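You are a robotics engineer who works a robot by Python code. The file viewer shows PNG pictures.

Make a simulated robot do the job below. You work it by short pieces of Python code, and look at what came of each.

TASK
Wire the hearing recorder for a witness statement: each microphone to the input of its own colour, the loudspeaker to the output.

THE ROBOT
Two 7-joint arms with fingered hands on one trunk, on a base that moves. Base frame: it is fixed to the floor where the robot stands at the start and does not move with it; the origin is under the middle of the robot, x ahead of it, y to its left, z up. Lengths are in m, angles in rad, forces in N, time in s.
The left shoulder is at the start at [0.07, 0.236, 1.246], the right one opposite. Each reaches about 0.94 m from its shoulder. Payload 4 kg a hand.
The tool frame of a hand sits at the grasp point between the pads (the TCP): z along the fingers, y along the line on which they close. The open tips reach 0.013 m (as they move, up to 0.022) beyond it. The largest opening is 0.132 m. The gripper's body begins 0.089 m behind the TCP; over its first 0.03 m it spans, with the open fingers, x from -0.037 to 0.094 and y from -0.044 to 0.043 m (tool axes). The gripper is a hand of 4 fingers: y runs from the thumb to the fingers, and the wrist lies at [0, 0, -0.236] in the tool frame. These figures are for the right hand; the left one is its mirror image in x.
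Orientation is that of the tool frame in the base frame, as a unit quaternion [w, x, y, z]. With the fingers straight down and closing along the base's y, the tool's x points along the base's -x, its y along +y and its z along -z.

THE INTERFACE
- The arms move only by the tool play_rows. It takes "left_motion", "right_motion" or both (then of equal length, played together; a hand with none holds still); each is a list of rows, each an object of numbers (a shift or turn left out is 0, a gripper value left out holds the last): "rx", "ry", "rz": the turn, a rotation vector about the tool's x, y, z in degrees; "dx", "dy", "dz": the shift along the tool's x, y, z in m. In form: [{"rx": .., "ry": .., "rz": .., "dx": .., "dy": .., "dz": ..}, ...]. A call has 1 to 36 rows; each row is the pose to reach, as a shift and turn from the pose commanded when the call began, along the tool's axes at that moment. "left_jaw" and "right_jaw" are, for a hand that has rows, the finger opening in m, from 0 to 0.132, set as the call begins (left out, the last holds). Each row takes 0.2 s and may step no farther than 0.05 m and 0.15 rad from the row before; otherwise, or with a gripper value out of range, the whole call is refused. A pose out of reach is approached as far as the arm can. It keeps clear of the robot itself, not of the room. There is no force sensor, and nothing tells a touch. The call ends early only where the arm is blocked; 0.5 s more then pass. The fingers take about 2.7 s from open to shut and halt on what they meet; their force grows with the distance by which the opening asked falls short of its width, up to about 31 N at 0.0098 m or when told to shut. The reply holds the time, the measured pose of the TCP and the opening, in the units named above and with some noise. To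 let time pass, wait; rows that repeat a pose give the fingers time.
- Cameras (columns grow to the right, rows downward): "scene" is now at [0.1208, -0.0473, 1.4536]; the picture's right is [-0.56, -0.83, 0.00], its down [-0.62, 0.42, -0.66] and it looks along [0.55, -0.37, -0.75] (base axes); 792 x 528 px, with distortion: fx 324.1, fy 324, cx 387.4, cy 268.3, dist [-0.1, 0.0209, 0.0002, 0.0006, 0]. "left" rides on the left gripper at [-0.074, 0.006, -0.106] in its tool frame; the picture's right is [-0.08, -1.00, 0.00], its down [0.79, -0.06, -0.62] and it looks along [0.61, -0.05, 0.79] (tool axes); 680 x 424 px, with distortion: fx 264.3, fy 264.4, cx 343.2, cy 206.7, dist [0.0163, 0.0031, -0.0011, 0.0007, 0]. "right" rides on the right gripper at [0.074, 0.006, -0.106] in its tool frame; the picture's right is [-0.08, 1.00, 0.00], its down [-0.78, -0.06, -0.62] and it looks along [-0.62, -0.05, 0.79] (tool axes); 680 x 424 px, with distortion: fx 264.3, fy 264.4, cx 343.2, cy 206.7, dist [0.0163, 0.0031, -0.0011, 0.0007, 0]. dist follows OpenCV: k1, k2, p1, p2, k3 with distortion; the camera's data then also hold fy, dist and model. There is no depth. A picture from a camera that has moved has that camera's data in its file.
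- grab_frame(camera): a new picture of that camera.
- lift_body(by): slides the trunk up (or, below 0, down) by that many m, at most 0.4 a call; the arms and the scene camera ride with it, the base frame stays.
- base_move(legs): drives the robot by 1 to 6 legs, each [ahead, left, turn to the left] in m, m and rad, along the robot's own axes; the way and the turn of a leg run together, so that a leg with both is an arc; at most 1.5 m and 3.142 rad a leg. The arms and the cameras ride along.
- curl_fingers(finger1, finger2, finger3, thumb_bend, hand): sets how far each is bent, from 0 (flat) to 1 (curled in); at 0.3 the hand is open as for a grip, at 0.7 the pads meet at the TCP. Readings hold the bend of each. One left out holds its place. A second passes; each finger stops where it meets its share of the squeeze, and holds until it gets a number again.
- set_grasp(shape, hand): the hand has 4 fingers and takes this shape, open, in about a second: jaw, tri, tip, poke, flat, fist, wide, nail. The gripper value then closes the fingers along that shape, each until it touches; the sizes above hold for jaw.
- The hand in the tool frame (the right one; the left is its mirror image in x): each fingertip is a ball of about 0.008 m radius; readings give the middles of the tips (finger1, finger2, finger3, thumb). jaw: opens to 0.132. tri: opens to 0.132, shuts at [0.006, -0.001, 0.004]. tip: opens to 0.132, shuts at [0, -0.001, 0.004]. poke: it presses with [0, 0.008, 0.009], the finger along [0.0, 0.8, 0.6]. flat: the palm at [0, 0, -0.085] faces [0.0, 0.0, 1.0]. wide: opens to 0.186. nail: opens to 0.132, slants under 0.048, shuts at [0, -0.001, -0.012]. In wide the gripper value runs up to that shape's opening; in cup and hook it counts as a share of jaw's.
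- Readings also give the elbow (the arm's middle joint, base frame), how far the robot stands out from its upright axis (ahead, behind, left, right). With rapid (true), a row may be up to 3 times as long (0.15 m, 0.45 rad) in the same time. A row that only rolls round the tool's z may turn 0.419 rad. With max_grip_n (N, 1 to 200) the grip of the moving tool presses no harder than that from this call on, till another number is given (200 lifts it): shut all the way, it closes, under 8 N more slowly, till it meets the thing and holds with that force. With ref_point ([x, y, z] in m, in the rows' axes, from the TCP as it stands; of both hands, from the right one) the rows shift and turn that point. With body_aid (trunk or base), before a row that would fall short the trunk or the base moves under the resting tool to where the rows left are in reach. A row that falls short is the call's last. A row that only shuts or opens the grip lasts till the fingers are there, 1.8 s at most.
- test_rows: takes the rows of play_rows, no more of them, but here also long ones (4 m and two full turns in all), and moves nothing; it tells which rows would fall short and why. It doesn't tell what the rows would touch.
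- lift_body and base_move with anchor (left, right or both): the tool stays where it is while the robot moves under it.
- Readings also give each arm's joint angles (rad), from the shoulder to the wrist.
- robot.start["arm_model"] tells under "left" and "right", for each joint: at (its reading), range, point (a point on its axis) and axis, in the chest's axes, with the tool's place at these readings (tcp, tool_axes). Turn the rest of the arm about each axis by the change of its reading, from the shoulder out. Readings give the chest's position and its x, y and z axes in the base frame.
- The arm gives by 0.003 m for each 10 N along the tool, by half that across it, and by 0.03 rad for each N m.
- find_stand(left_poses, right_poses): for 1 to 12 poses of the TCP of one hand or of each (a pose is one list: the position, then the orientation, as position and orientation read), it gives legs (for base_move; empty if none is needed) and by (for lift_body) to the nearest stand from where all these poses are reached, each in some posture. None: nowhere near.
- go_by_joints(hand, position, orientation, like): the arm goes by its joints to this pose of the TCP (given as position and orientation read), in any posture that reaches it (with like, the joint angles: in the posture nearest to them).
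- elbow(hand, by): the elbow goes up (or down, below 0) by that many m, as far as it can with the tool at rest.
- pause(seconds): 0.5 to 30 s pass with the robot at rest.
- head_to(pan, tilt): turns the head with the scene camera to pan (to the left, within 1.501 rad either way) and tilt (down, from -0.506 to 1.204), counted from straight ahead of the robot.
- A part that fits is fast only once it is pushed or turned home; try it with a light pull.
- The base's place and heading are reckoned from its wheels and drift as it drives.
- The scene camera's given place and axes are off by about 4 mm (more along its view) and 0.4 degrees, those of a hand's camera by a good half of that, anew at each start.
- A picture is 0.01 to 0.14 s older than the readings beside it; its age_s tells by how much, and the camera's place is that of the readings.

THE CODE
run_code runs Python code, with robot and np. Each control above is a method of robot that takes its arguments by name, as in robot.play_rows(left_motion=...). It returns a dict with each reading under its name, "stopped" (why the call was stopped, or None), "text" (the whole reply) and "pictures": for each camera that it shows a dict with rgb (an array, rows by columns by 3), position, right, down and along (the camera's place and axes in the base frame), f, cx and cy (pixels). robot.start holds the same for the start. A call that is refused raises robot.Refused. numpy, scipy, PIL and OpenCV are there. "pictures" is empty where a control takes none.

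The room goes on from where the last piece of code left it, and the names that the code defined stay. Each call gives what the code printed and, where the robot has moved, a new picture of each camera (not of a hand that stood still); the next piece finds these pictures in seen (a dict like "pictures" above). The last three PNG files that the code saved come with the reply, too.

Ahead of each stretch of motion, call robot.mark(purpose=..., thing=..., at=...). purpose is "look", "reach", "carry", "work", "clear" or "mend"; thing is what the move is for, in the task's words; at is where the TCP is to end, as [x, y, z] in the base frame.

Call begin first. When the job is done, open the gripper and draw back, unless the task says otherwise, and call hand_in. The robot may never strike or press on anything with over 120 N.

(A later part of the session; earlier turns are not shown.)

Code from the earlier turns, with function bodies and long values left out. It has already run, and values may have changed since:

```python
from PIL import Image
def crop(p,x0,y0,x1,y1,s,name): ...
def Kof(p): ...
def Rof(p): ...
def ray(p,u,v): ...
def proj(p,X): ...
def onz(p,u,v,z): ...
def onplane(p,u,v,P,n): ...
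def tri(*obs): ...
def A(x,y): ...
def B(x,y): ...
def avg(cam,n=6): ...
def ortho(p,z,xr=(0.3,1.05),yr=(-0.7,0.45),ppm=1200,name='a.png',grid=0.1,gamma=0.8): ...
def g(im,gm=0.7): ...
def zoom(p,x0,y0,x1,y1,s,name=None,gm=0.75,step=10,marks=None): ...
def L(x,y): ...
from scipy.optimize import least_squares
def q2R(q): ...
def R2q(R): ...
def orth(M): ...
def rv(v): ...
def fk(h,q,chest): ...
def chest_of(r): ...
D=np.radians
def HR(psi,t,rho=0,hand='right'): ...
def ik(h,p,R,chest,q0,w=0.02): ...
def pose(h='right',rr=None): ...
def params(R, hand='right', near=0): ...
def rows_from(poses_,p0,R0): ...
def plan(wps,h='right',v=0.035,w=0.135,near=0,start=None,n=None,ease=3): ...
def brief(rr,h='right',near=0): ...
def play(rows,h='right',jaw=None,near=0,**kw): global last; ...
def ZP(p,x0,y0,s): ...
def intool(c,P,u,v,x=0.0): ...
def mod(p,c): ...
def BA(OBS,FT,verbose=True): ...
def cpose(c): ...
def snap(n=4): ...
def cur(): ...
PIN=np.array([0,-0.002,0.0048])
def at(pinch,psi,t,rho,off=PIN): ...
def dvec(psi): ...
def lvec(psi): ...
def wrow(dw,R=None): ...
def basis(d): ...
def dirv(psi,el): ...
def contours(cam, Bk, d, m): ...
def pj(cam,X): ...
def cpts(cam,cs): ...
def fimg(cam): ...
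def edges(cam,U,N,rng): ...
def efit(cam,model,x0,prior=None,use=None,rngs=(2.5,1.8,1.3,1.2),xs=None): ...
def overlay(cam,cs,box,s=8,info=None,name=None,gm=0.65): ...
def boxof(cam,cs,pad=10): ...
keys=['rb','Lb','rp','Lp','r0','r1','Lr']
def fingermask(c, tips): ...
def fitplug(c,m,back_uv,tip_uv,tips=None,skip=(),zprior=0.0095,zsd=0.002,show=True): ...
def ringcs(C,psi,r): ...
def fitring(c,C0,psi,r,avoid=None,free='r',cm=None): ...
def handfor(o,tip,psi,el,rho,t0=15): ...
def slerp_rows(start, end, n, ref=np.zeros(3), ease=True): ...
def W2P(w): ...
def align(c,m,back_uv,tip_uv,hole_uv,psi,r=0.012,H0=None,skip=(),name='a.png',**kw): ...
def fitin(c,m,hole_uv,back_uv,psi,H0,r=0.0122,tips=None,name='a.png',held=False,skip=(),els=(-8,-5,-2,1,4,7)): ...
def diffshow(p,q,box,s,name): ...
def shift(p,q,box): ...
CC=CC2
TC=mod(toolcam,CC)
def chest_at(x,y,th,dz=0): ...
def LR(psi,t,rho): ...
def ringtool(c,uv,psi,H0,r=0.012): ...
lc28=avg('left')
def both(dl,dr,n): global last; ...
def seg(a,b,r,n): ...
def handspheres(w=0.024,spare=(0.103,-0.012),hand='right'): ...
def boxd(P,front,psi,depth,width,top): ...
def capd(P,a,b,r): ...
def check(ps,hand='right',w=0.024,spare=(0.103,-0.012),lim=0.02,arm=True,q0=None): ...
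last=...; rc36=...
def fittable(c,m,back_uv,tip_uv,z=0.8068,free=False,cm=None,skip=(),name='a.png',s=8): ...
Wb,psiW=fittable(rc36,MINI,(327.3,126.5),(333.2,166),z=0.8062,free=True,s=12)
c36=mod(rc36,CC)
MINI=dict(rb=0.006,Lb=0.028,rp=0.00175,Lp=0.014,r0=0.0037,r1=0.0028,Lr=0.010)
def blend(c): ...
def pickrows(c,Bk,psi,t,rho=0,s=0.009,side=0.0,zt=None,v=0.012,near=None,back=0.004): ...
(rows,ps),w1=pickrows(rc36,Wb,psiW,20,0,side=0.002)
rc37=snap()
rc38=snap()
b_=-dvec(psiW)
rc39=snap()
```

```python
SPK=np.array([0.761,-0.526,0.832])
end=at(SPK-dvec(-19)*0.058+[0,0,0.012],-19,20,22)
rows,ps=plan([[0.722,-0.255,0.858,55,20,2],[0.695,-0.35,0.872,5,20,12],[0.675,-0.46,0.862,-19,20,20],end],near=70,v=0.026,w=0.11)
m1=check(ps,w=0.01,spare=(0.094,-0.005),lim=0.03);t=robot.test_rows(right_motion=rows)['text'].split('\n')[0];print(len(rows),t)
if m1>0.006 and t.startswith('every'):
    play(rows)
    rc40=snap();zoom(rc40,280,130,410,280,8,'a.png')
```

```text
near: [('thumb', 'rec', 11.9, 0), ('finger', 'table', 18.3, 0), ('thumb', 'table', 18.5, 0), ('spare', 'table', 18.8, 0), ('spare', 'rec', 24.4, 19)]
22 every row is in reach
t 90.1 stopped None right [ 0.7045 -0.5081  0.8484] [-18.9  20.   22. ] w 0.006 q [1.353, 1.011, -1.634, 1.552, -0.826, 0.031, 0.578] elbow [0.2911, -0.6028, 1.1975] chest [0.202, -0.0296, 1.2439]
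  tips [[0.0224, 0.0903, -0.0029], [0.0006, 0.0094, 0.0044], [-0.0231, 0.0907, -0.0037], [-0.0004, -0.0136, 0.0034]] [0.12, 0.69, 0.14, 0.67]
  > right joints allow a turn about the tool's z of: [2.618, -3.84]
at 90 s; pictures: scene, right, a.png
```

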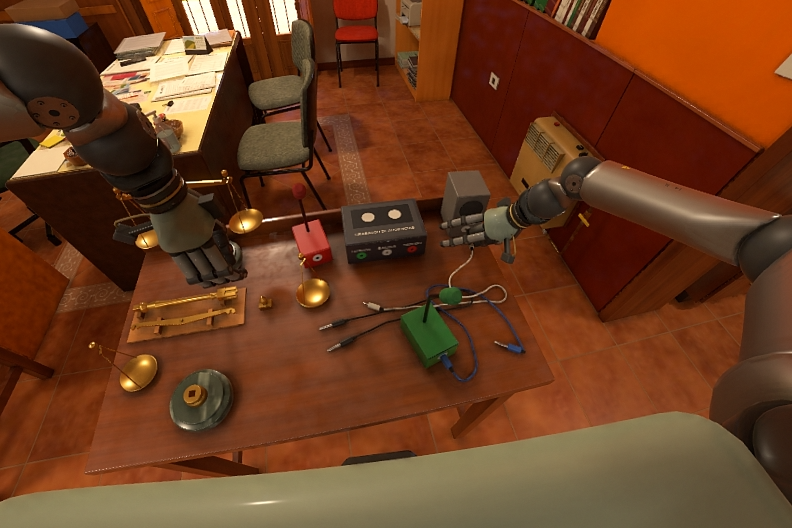

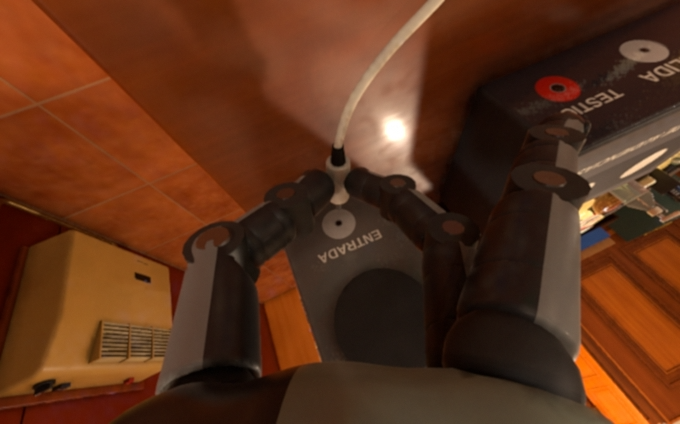

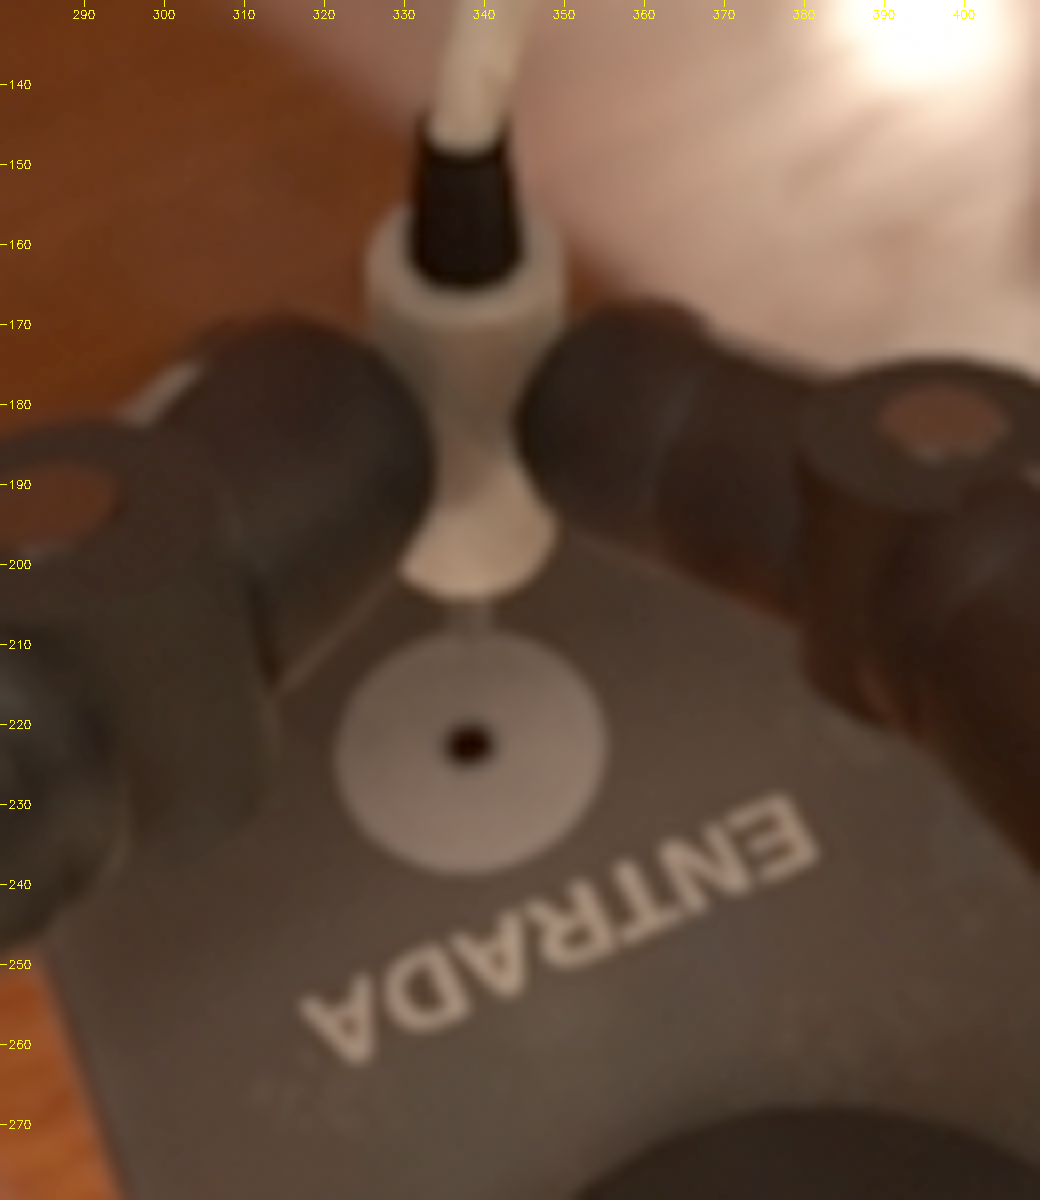

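```python
t38=[[0,0,0],[0.0001,0.0092,0.005],[0,0,0],[-0.0002,-0.0144,0.0037]]
o38=fitplug(rc38,MINI,(335.5,163.5),(342,205.5),tips=t38,skip=('pin','backtop'))
o39=fitplug(rc39,MINI,(335.3,163.5),(341.7,206.2),tips=t38,skip=('pin','backtop'))
o40=align(rc40,MINI,(337.8,162.3),(338.3,207.5),(338.2,222.7),-19,H0=SPK,skip=('pin','tip','backtop'),name=None)
c40=mod(rc40,CC)
def ringfree(c,C0,psi,r,avoid=None):
    cm=mod(c,CC)
    return efit(cm,lambda y:ringcs(y[:3],y[3],r),np.r_[C0,psi],xs=[.001,.001,.001,1])
y,ri=ringfree(rc40,o40['C'],-19,0.012);print('ring free',y,ri['sd'])
Image.fromarray(np.hstack([overlay(mod(rc38,CC),o38['cs'],(310,135,370,245),9,o38['info']),overlay(c40,o40['cs']+ringcs(o40['C'],-19,0.012),(310,135,370,245),9,o40['info'])])).save('a.png')
zoom(rc40,250,180,480,380,5,'b.png',gm=0.55)
```

```text
init [12.0355 -1.7226  4.8561] [-0.1 22. ] | fit [10.8417 -1.9574  8.0278] [-0.3 19.7] sd [0.36 0.06 0.67] [0.2  0.38] below,along [7.1273 9.0227]
 tip [ 0.7483 -0.1945  0.8061] heading 73.0 elev 0.4
init [11.936  -1.8331  5.0502] [-0.2 21.3] | fit [10.0845 -2.1632  9.5166] [-0.7 18.5] sd [0.35 0.06 0.64] [0.21 0.36] below,along [8.1086 7.9821]
 tip [ 0.7449 -0.1952  0.8191] heading 72.5 elev 1.6
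init [12.6111 -0.5682  4.8169] [-5.2 19.3] | fit [ 9.6311 -1.0546 11.8118] [-5.1 14.7] sd [0.4  0.07 0.73] [0.25 0.46] below,along [10.0362  7.2721]
 tip [ 0.7387 -0.5176  0.8368] heading -25.5 elev 3.1
 ring [ 0.7599 -0.5256  0.8331] sd [0.54 0.13 0.27] tip-hole mm: axial -22.6 left 0.6 up 3.7
ring free [  0.7598  -0.5256   0.8331 -18.9348] [0.0005 0.0001 0.0003 0.8606]
at 90 s; pictures: a.png, b.png
```

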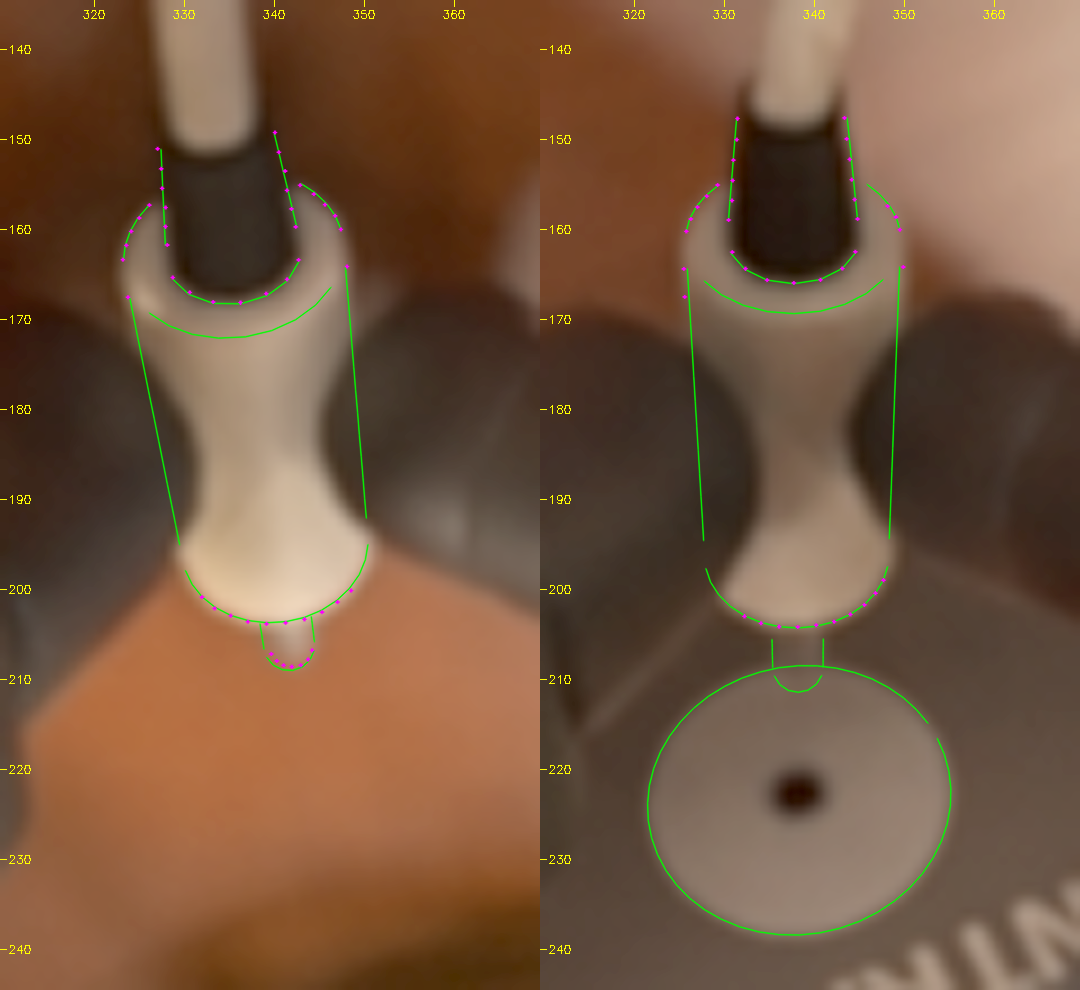

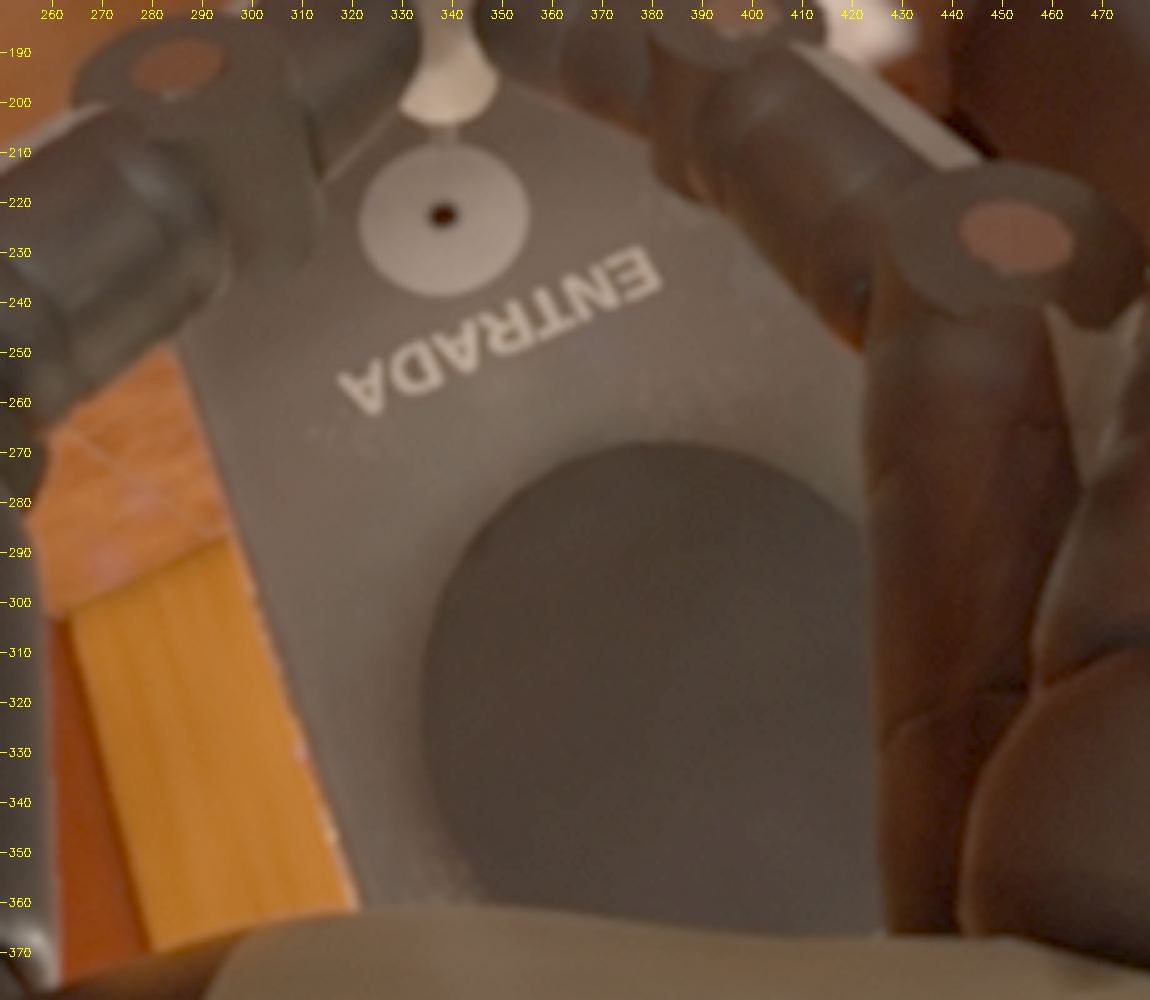

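```python
RR_=0.01225
def meas(c,m,back_uv,tip_uv,hole_uv,psi,H0,below,skip=('pin','tip','backtop'),name='a.png',r=None):
    return align(c,m,back_uv,tip_uv,hole_uv,psi,r=r or RR_,H0=H0,skip=skip,name=name,zprior=0.0045+below,zsd=0.0001)
def goal(o,C,psi,rho,dist,el=0,axial=0.0):
    # hand pose that puts the tip ball's centre dist before the hole on the camera's line of sight
    m=o['m'];w=handfor(o,C,psi,el,rho);R=HR(*w[3:])
    ball=o['tipt']-o['dt']*m['rp'];v=ball-TC['position'];v=R@(v/np.linalg.norm(v))
    w[:3]=list(C-v*dist+dvec(psi)*axial-R@ball);return w,v
o40=meas(rc40,MINI,(337.8,162.3),(338.3,207.5),(338.2,222.7),-19,SPK,0.0072)
w,v=goal(o40,o40['C'],-19,22,0.009);print(np.round(w,4),v)
ps=slerp_rows(rc40['tool'],W2P(w),5,o40['tipt']);check(ps,w=0.01,spare=(0.09,-0.003),lim=0.02,arm=False)
play(rows_from(ps,*rc40['tool']))
rc41=snap(6);zoom(rc41,300,130,380,250,9,'a.png')
```

```text
init [10.9177 -0.7807  7.9211] [-5.1 18.3] | fit [11.7084 -0.751   8.0033] [-5.3 16.7] sd [0.11 0.05 0.15] [0.25 0.28] below,along [ 7.2427 10.0162]
 tip [ 0.7356 -0.5169  0.8381] heading -24.9 elev 1.1
 ring [ 0.7633 -0.5263  0.8313] sd [0.55 0.13 0.28] tip-hole mm: axial -29.2 left -0.1 up 6.9
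[  0.725   -0.5181   0.8468 -13.5198  18.7885  22.    ] [ 0.8473 -0.0627 -0.5274]
  near: []
t 91.5 stopped None right [ 0.7248 -0.5203  0.8474] [-13.3  18.9  22.3] w 0.006 q [1.382, 0.922, -1.653, 1.361, -0.871, 0.175, 0.429] elbow [0.3228, -0.5925, 1.1962] chest [0.2022, -0.0296, 1.2439]
  tips [[0.0224, 0.0903, -0.0029], [0.0006, 0.0094, 0.0044], [-0.0231, 0.0907, -0.0037], [-0.0004, -0.0136, 0.0034]] [0.12, 0.69, 0.14, 0.67]
  > right joints allow a turn about the tool's z of: [2.793, -3.84]
at 92 s; pictures: scene, right, a.png
```

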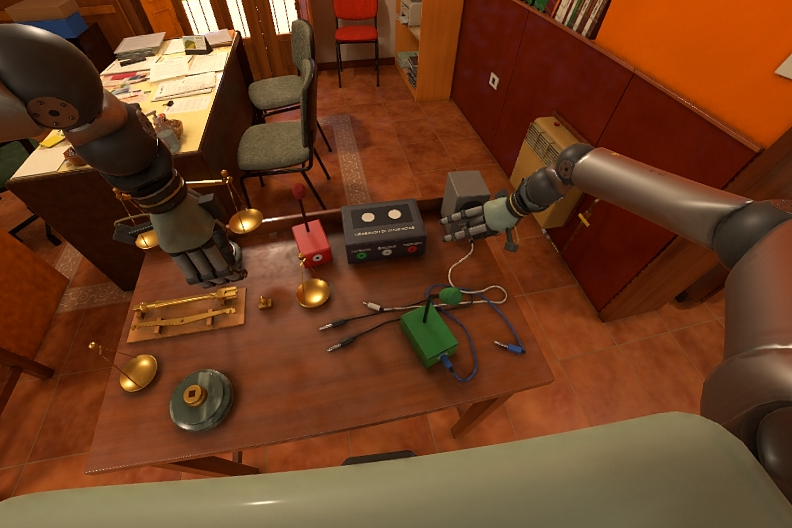

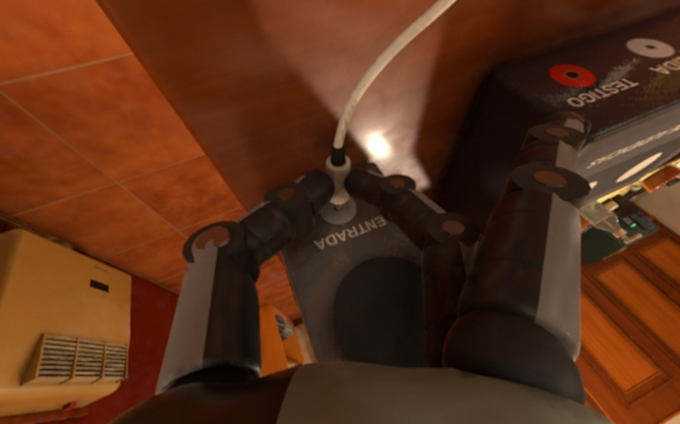

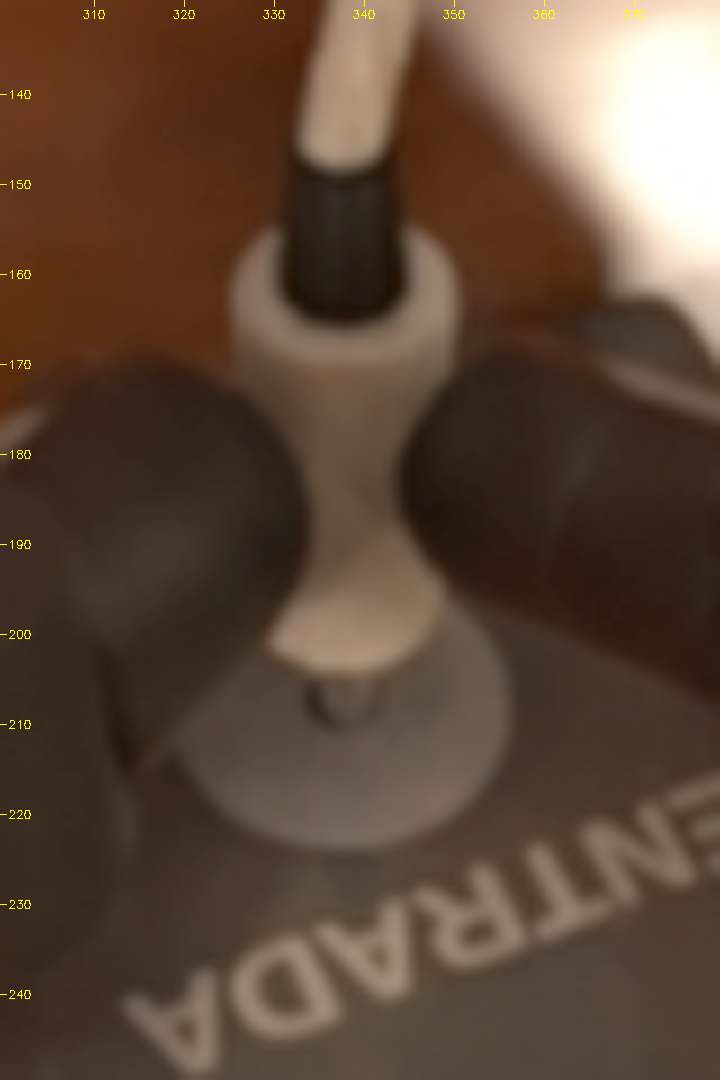

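```python
def fitring2(c,C0,psi,r,vmin):
    cm=mod(c,CC)
    return efit(cm,lambda y:ringcs(y,psi,r),C0,use=lambda U,nm:(U[:,1]>vmin(U[:,0])).astype(float),xs=[.001]*3)
c41=mod(rc41,CC)
C41,ri=fitring2(rc41,onplane(c41,337.4,207.3,o40['C'],dvec(-19)),-19,RR_,lambda u:np.where(u<335,214,200));print(C41,ri['sd']*1000,pj(c41,C41))
p,R=rc41['tool'];ball=p+R@(o40['tipt']-o40['dt']*MINI['rp']);print('ball',ball,pj(c41,ball))
v=ball-c41['position'];v/=np.linalg.norm(v);e=C41-ball;print('along ray',e@v*1000,'across',(e-v*(e@v))*1000)
lat=R[:,1]*(-0.0005);dist=0.5*(e@v+0.009);ax=dvec(-19)
robot.mark(purpose='work',thing='plug of the white lead into the loudspeaker',at=[0.743,-0.524,0.84])
play([wrow(lat+v*dist*0.35,R),wrow(lat+v*dist*0.7,R),wrow(lat+v*dist,R),wrow(lat+v*dist+ax*0.002,R),wrow(lat+v*dist+ax*0.004,R)])
rc42=snap(6);diffshow(rc41,rc42,(300,130,380,240),8,'a.png')
```

```text
[ 0.7634 -0.5265  0.8294] [1.1819 0.0955 0.6102] [[337.4428 207.7001]]
ball [ 0.7547 -0.5257  0.8353] [[338.0249 207.9667]]
along ray 10.507163972769538 across [-0.1898 -0.2445 -0.2793]
t 93.0 stopped None right [ 0.7382 -0.5214  0.8415] [-13.5  18.8  22.3] w 0.005 q [1.377, 0.88, -1.655, 1.295, -0.869, 0.192, 0.414] elbow [0.3363, -0.5862, 1.1974] chest [0.2022, -0.0295, 1.2439]
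  tips [[0.0224, 0.0903, -0.0029], [0.0, 0.0046, 0.0028], [-0.0231, 0.0907, -0.0037], [0.0002, -0.0116, 0.0019]] [0.12, 0.71, 0.14, 0.68]
  > right joints allow a turn about the tool's z of: [2.793, -3.84]
at 93 s; pictures: scene, right, a.png
```

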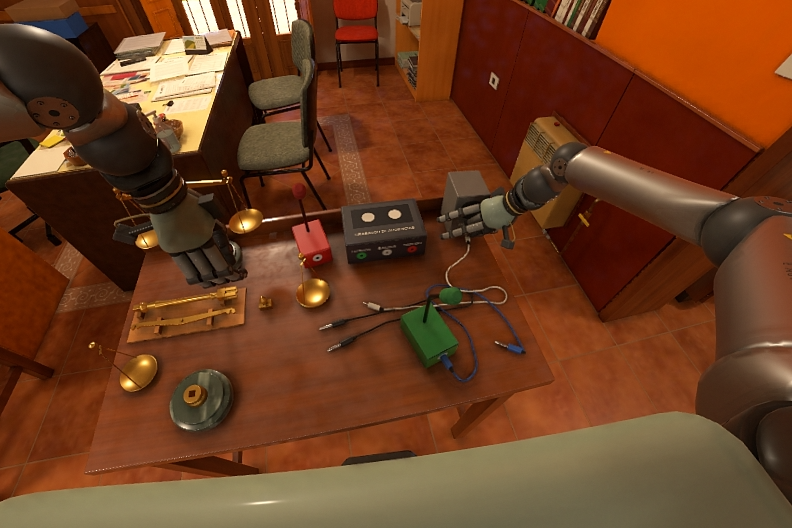

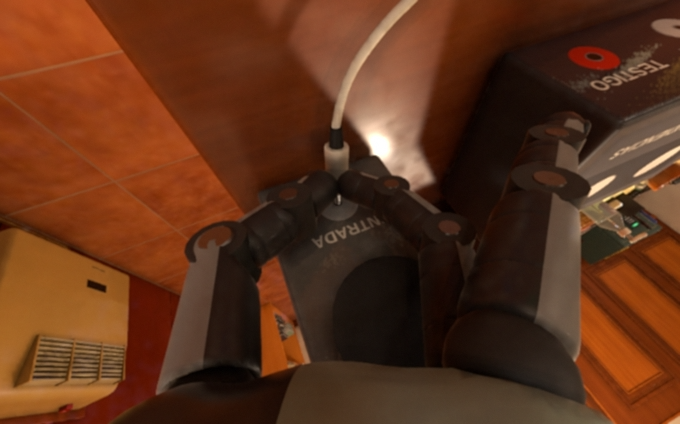

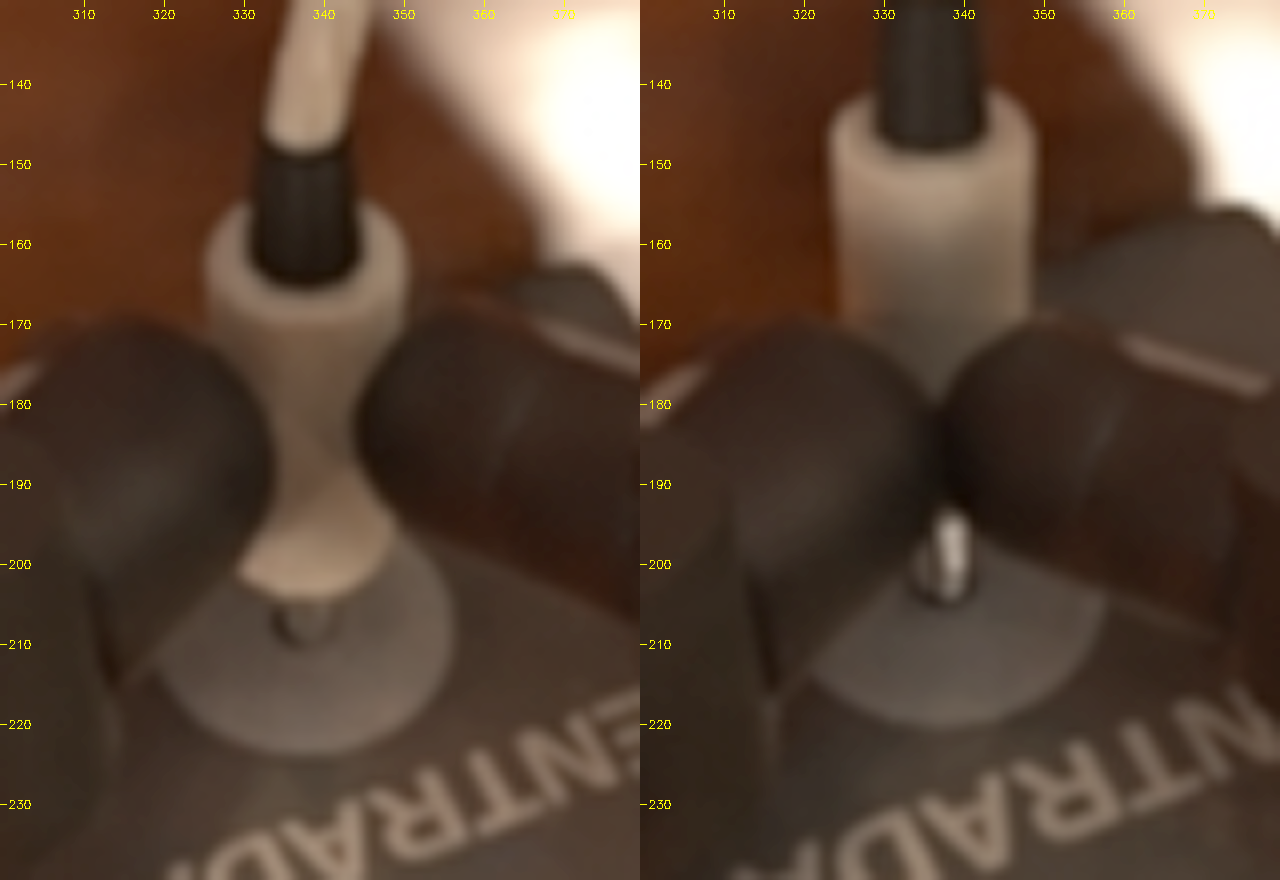

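```python
rc42=snap(6);c42=mod(rc42,CC);tips42=last['right_fingertips']
C42,ri=fitring2(rc42,onplane(c42,337.5,201.5,C41,dvec(-19)),-19,RR_,lambda u:np.where(u<335,214,206));print(C42,ri['sd']*1000,pj(c42,C42))
Hh=onplane(c42,337.5,201.3,C41,dvec(-19));print('hole on earlier plane',Hh)
fm=fingermask(rc42,tips42)
for nm_,C in (('far',Hh),('near',Hh-(Hh-c42['position'])*0.02)):
  for gap in (0.008,0.010,0.012,0.014):
    model=lambda y:[k for k in contours(c42,C-dirv(y[0],y[1])*(gap+0.028),dirv(y[0],y[1]),MINI) if k[0] in ('body','relief','backlow','relfoot')]
    a=least_squares(lambda a:pj(c42,C-dirv(a[0],a[1])*(gap+0.028))[0]-[336.2,144.5],[-19,5]).x
    y,info=efit(c42,model,a,use=fm,xs=[1,1],rngs=(1.5,1.2,1.0))
    p,R=rc42['tool'];print(nm_,gap,y.round(1),'score %.1f'%np.sum(info['W']*np.exp(-(info['res']/0.4)**2)),'back in tool',(R.T@(C-dirv(*y)*(gap+0.028)-p)*1000).round(1),'front',(R.T@(C-dirv(*y)*gap-p)*1000).round(1))
zoom(rc42,295,105,385,235,9,'a.png',gm=0.55)
sc42=avg('scene',8);zoom(sc42,440,205,510,275,14,'b.png')
```

```text
[ 0.7641 -0.5256  0.8318] [2.4956 0.2043 1.3414] [[337.2616 202.9703]]
hole on earlier plane [ 0.764  -0.525   0.8309]
far 0.008 [-25.   16.4] score 19.9 back in tool [13.6 -1.7 20.9] front [-14.3  -3.7  20.6]
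far 0.01 [-22.9  11.5] score 29.7 back in tool [15.5 -1.5 17.4] front [-12.4  -3.5  19.7]
far 0.012 [-21.2   7.5] score 23.6 back in tool [17.1 -1.3 14.3] front [-10.5  -3.4  18.6]
far 0.014 [-20.    4.5] score 21.2 back in tool [18.6 -1.1 11.6] front [-8.7 -3.2 17.6]
near 0.008 [-24.2  14.6] score 27.9 back in tool [15.5 -1.5 17.2] front [-12.4  -3.5  17.8]
near 0.01 [-22.2   9.8] score 26.2 back in tool [17.3 -1.2 13.7] front [-10.5  -3.3  16.8]
near 0.012 [-20.8   6.4] score 22.8 back in tool [18.9 -1.  10.9] front [-8.6 -3.1 15.9]
near 0.014 [-19.7   3.4] score 21.1 back in tool [20.4 -0.8  8.3] front [-6.8 -2.9 14.7]
at 93 s; pictures: a.png, b.png
```

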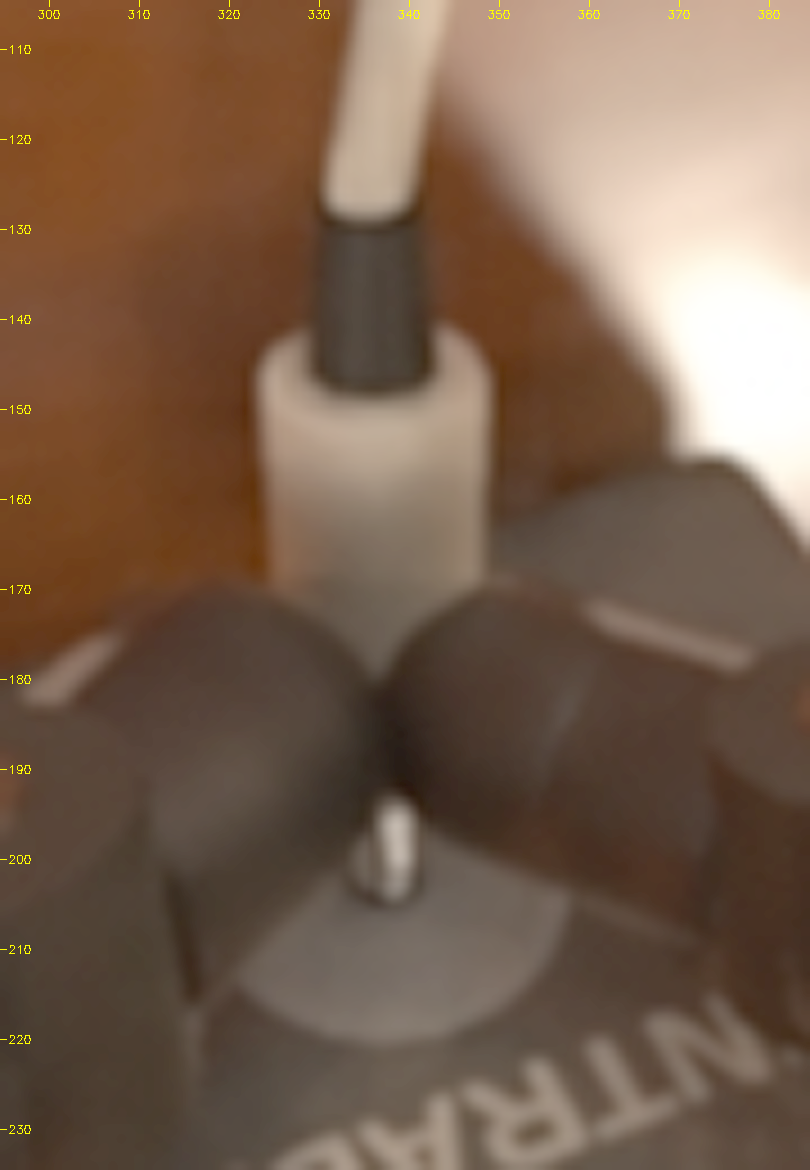

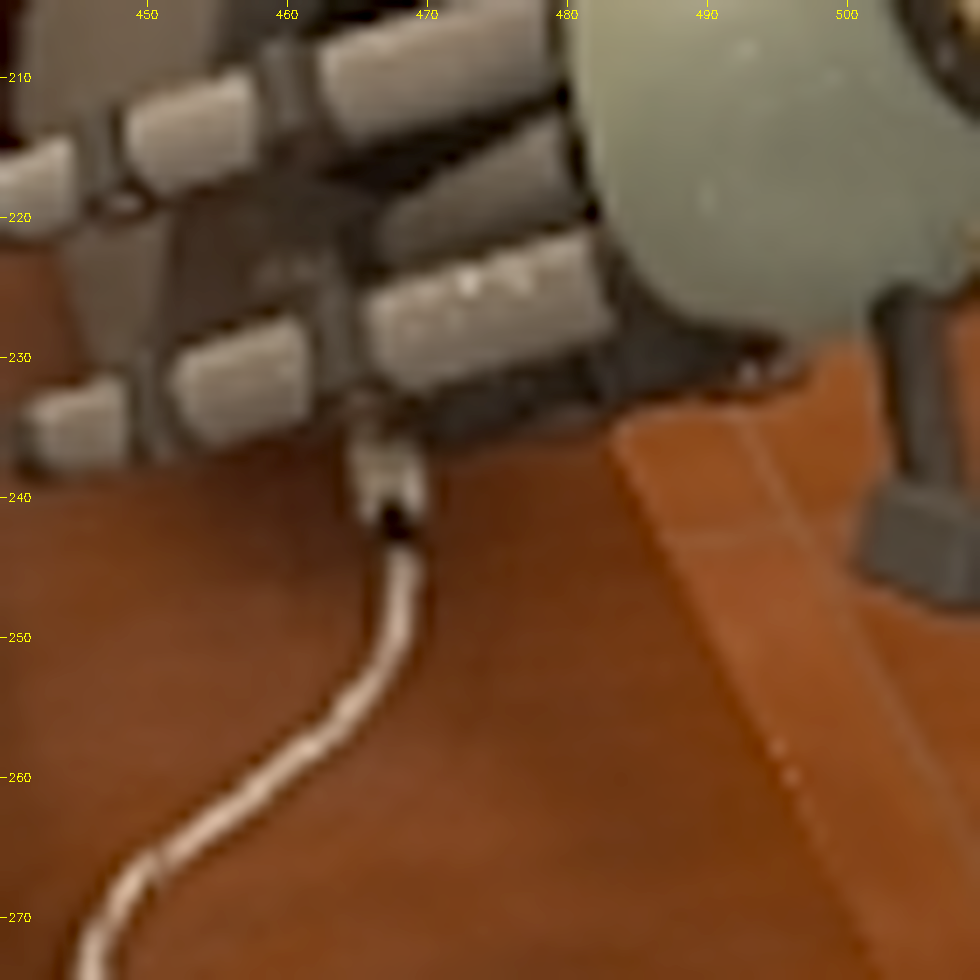

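```python
robot.mark(purpose='mend',thing='plug of the white lead in the loudspeaker',at=[0.737,-0.519,0.829])
sh=np.array([0.0065,0,0.012])
play([dict(dx=0.0),dict(dx=0.001),dict(dx=0.003,dz=0.003),dict(dx=0.005,dz=0.008),dict(dx=sh[0],dz=sh[2])],jaw=0.026)
rc43=snap(6);zoom(rc43,285,130,395,250,9,'a.png',gm=0.55)
```

```text
t 94.7 stopped None right [ 0.7352 -0.5153  0.8294] [-13.5  18.7  22.3] w 0.0279 q [1.353, 0.874, -1.655, 1.299, -0.846, 0.178, 0.414] elbow [0.3333, -0.5859, 1.1887] chest [0.2023, -0.0296, 1.2439]
  tips [[0.0236, 0.1025, -0.0124], [0.0, 0.021, 0.0048], [-0.0229, 0.1024, -0.0122], [0.0003, -0.0222, 0.0031]] [0.02, 0.62, 0.01, 0.62]
  > right joints allow a turn about the tool's z of: [2.793, -3.84]
at 95 s; pictures: scene, right, a.png
```

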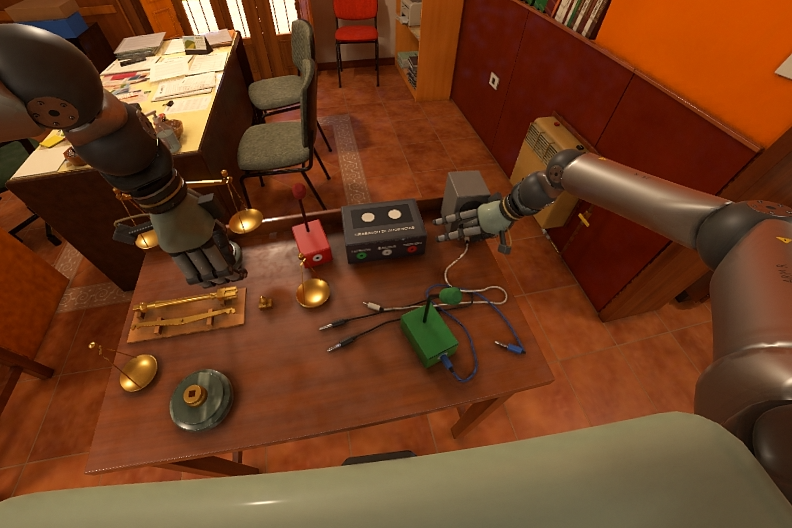

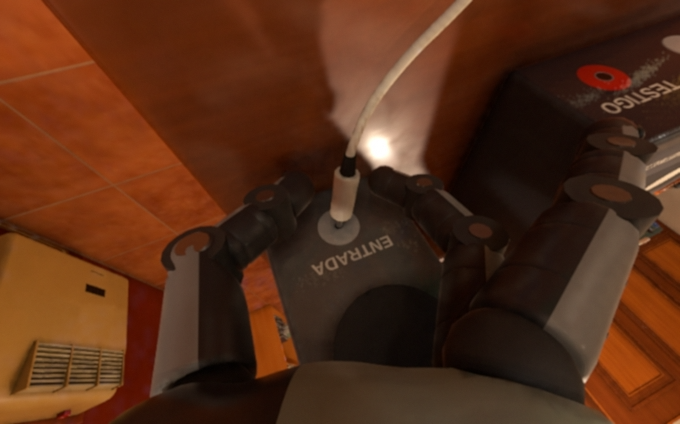

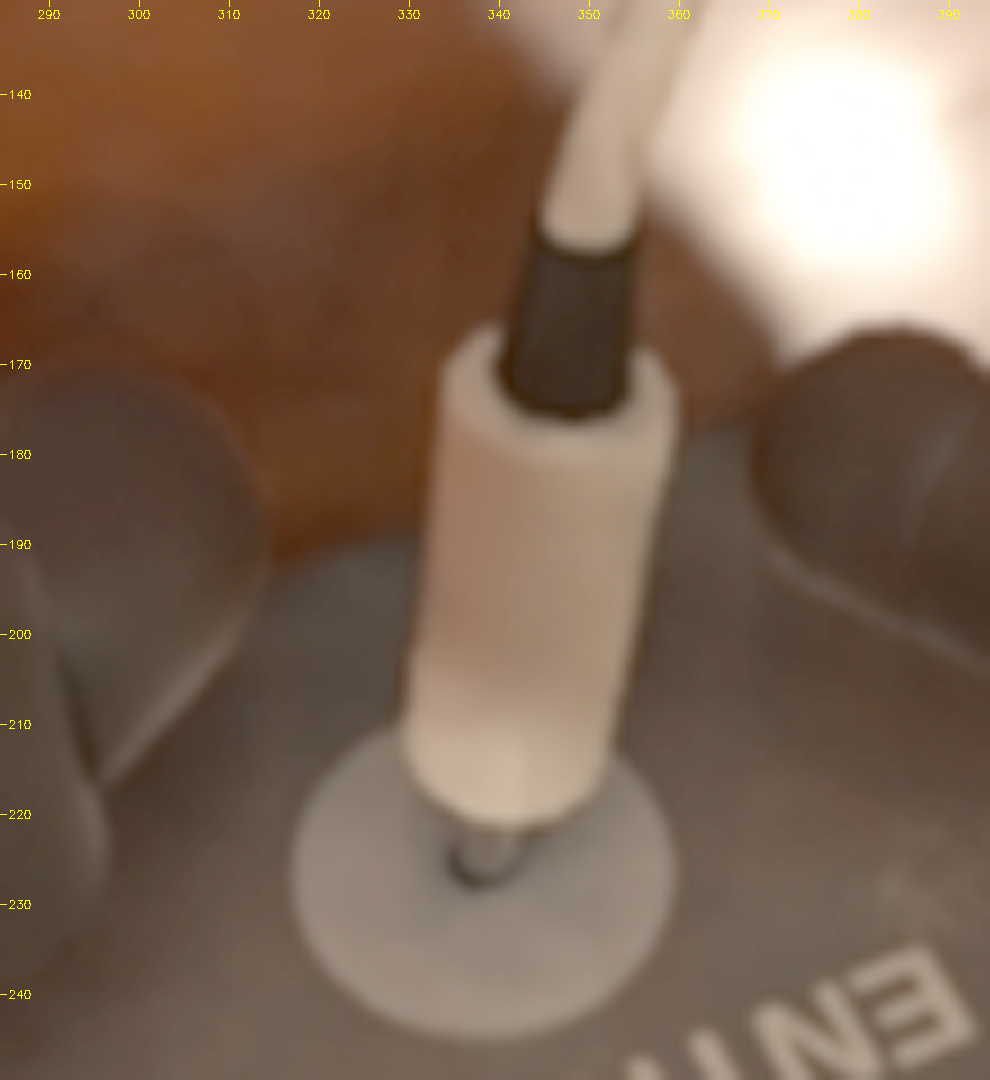

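```python
def fitin(c,m,hole_uv,back_uv,psi,H0,r=None,tips=None,name='a.png',held=False,skip=(),els=(-4,0,4,8,12),vmin=None):
    r=r or RR_;cm=mod(c,CC);C0=onplane(cm,*hole_uv,H0,dvec(psi))
    a_,b_=np.array(back_uv,float),np.array(hole_uv,float)
    def use(U,nm):
        t=np.clip((U-a_)@(b_-a_)/((b_-a_)@(b_-a_)),0,1);ok=np.linalg.norm(U-a_-t[:,None]*(b_-a_),axis=1)>14.5
        ok|=U[:,1]>b_[1]+3
        return (ok&(U[:,1]>(vmin or 0))).astype(float)
    C,ri=efit(cm,lambda y:ringcs(y,psi,r),C0,use=use,xs=[.001]*3)
    fm=fingermask(c,tips or last['right_fingertips']) if held else (lambda U,nm:np.ones(len(U),bool))
    def model(y):
        d=dirv(y[1],y[2]);return [k for k in contours(cm,C-d*(y[0]+m['Lb']),d,m) if k[0] not in ('tip','pin')+tuple(skip)]
    best=None
    for el in els:
        a=least_squares(lambda a:pj(cm,C-dirv(a[1],el)*(a[0]+m['Lb']))[0]-back_uv,[0.01,psi],x_scale=[.001,1]).x
        y,info=efit(cm,model,[a[0],a[1],el],use=fm,xs=[.001,1,1],rngs=(1.5,1.2,1.0))
        sc_=np.sum(info['W']*np.exp(-(info['res']/0.4)**2)*np.where(np.isin(info['nm'],['relfoot','front']),2,1))
        if best is None or sc_>best[0]: best=(sc_,y,info)
    _,y,info=best
    print('ring',C,'gap %.1f mm heading %.1f elev %.1f'%(y[0]*1000,y[1],y[2]),'sd',info['sd'].round(4))
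    cs=model(y)+ringcs(C,psi,r)
    overlay(cm,cs,boxof(cm,cs,12),8,{k:np.concatenate([info[k],ri[k]]) for k in ('E','W')},name)
    d=dirv(y[1],y[2]);Bk=C-d*(y[0]+m['Lb']);p,R=c['tool']
    print('back in tool',R.T@(Bk-p)*1000,'front in tool',R.T@(Bk+d*m['Lb']-p)*1000,'hole in tool',R.T@(C-p)*1000)
    return dict(C=C,d=d,Bk=Bk,gap=y[0])
i43=fitin(rc43,MINI,(338.3,225),(346.8,173),-19,C41,skip=('backtop',))
i43b=fitin(rc43,MINI,(338.3,225),(346.8,173),-19,C41,skip=('backtop',),r=0.012,name=None)
```

```text
ring [ 0.762  -0.5268  0.8319] gap 11.2 mm heading -28.5 elev 5.9 sd [0.0002 0.2035 0.3383]
back in tool [8.7612 3.5037 1.4468] front in tool [-18.4525  -2.0394   5.0088] hole in tool [-29.3128  -4.2516   6.4303]
ring [ 0.7592 -0.5265  0.8334] gap 11.1 mm heading -28.3 elev 5.4 sd [0.0002 0.1967 0.3276]
back in tool [10.7964  3.7407 -1.3298] front in tool [-16.3734  -1.8119   2.5389] hole in tool [-27.1711  -4.0186   4.0764]
at 95 s; pictures: a.png
```

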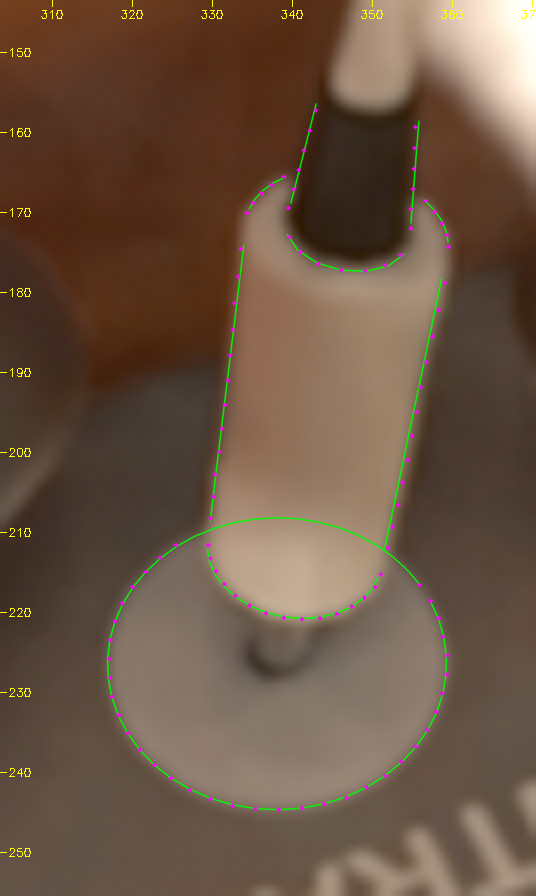

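```python
Cm=(i43['C']*0.7+i43b['C']*0.3);dm=dirv(-27,5.5)
Pp=Cm-dm*(0.0111+0.018)
w=at(Pp,-23,20,20,off=np.array([0,-0.001,0.0043]));print(np.round(w,4),rc43['tool'][0])
ps=slerp_rows(rc43['tool'],W2P(w),3,PIN)
play(rows_from(ps,*rc43['tool']),jaw=0.02)
rc44=snap()
play([dict(dx=0.0)],jaw=0.0,max_grip_n=15)
rc45=snap(6);diffshow(rc44,rc45,(300,135,385,250),8,'a.png')
```

```text
[  0.7338  -0.5134   0.8337 -23.      20.      20.    ] [ 0.7342 -0.5147  0.8304]
t 95.8 stopped None right [ 0.7363 -0.5133  0.8339] [-23.3  19.9  20. ] w 0.0196 q [1.388, 0.915, -1.682, 1.447, -0.817, 0.0, 0.644] elbow [0.3271, -0.5917, 1.1922] chest [0.2015, -0.0294, 1.2374]
  tips [[0.0236, 0.1025, -0.0124], [-0.0006, 0.0162, 0.0058], [-0.0224, 0.104, -0.0137], [-0.0001, -0.0201, 0.0035]] [0.02, 0.64, 0.0, 0.64]
  > right joints allow a turn about the tool's z of: [2.618, -4.014]
t 97.1 stopped None right [ 0.7363 -0.5147  0.8332] [-23.2  19.9  20. ] w 0.0071 q [1.384, 0.913, -1.682, 1.442, -0.817, 0.003, 0.641] elbow [0.3235, -0.59, 1.1897] chest [0.2016, -0.0296, 1.2376]
  tips [[0.0237, 0.0942, -0.005], [0.0002, 0.0109, 0.0049], [-0.0217, 0.0934, -0.0057], [0.0, -0.0129, 0.0034]] [0.09, 0.68, 0.09, 0.68]
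  > right joints allow a turn about the tool's z of: [2.618, -4.014]
at 97 s; pictures: scene, right, a.png
```

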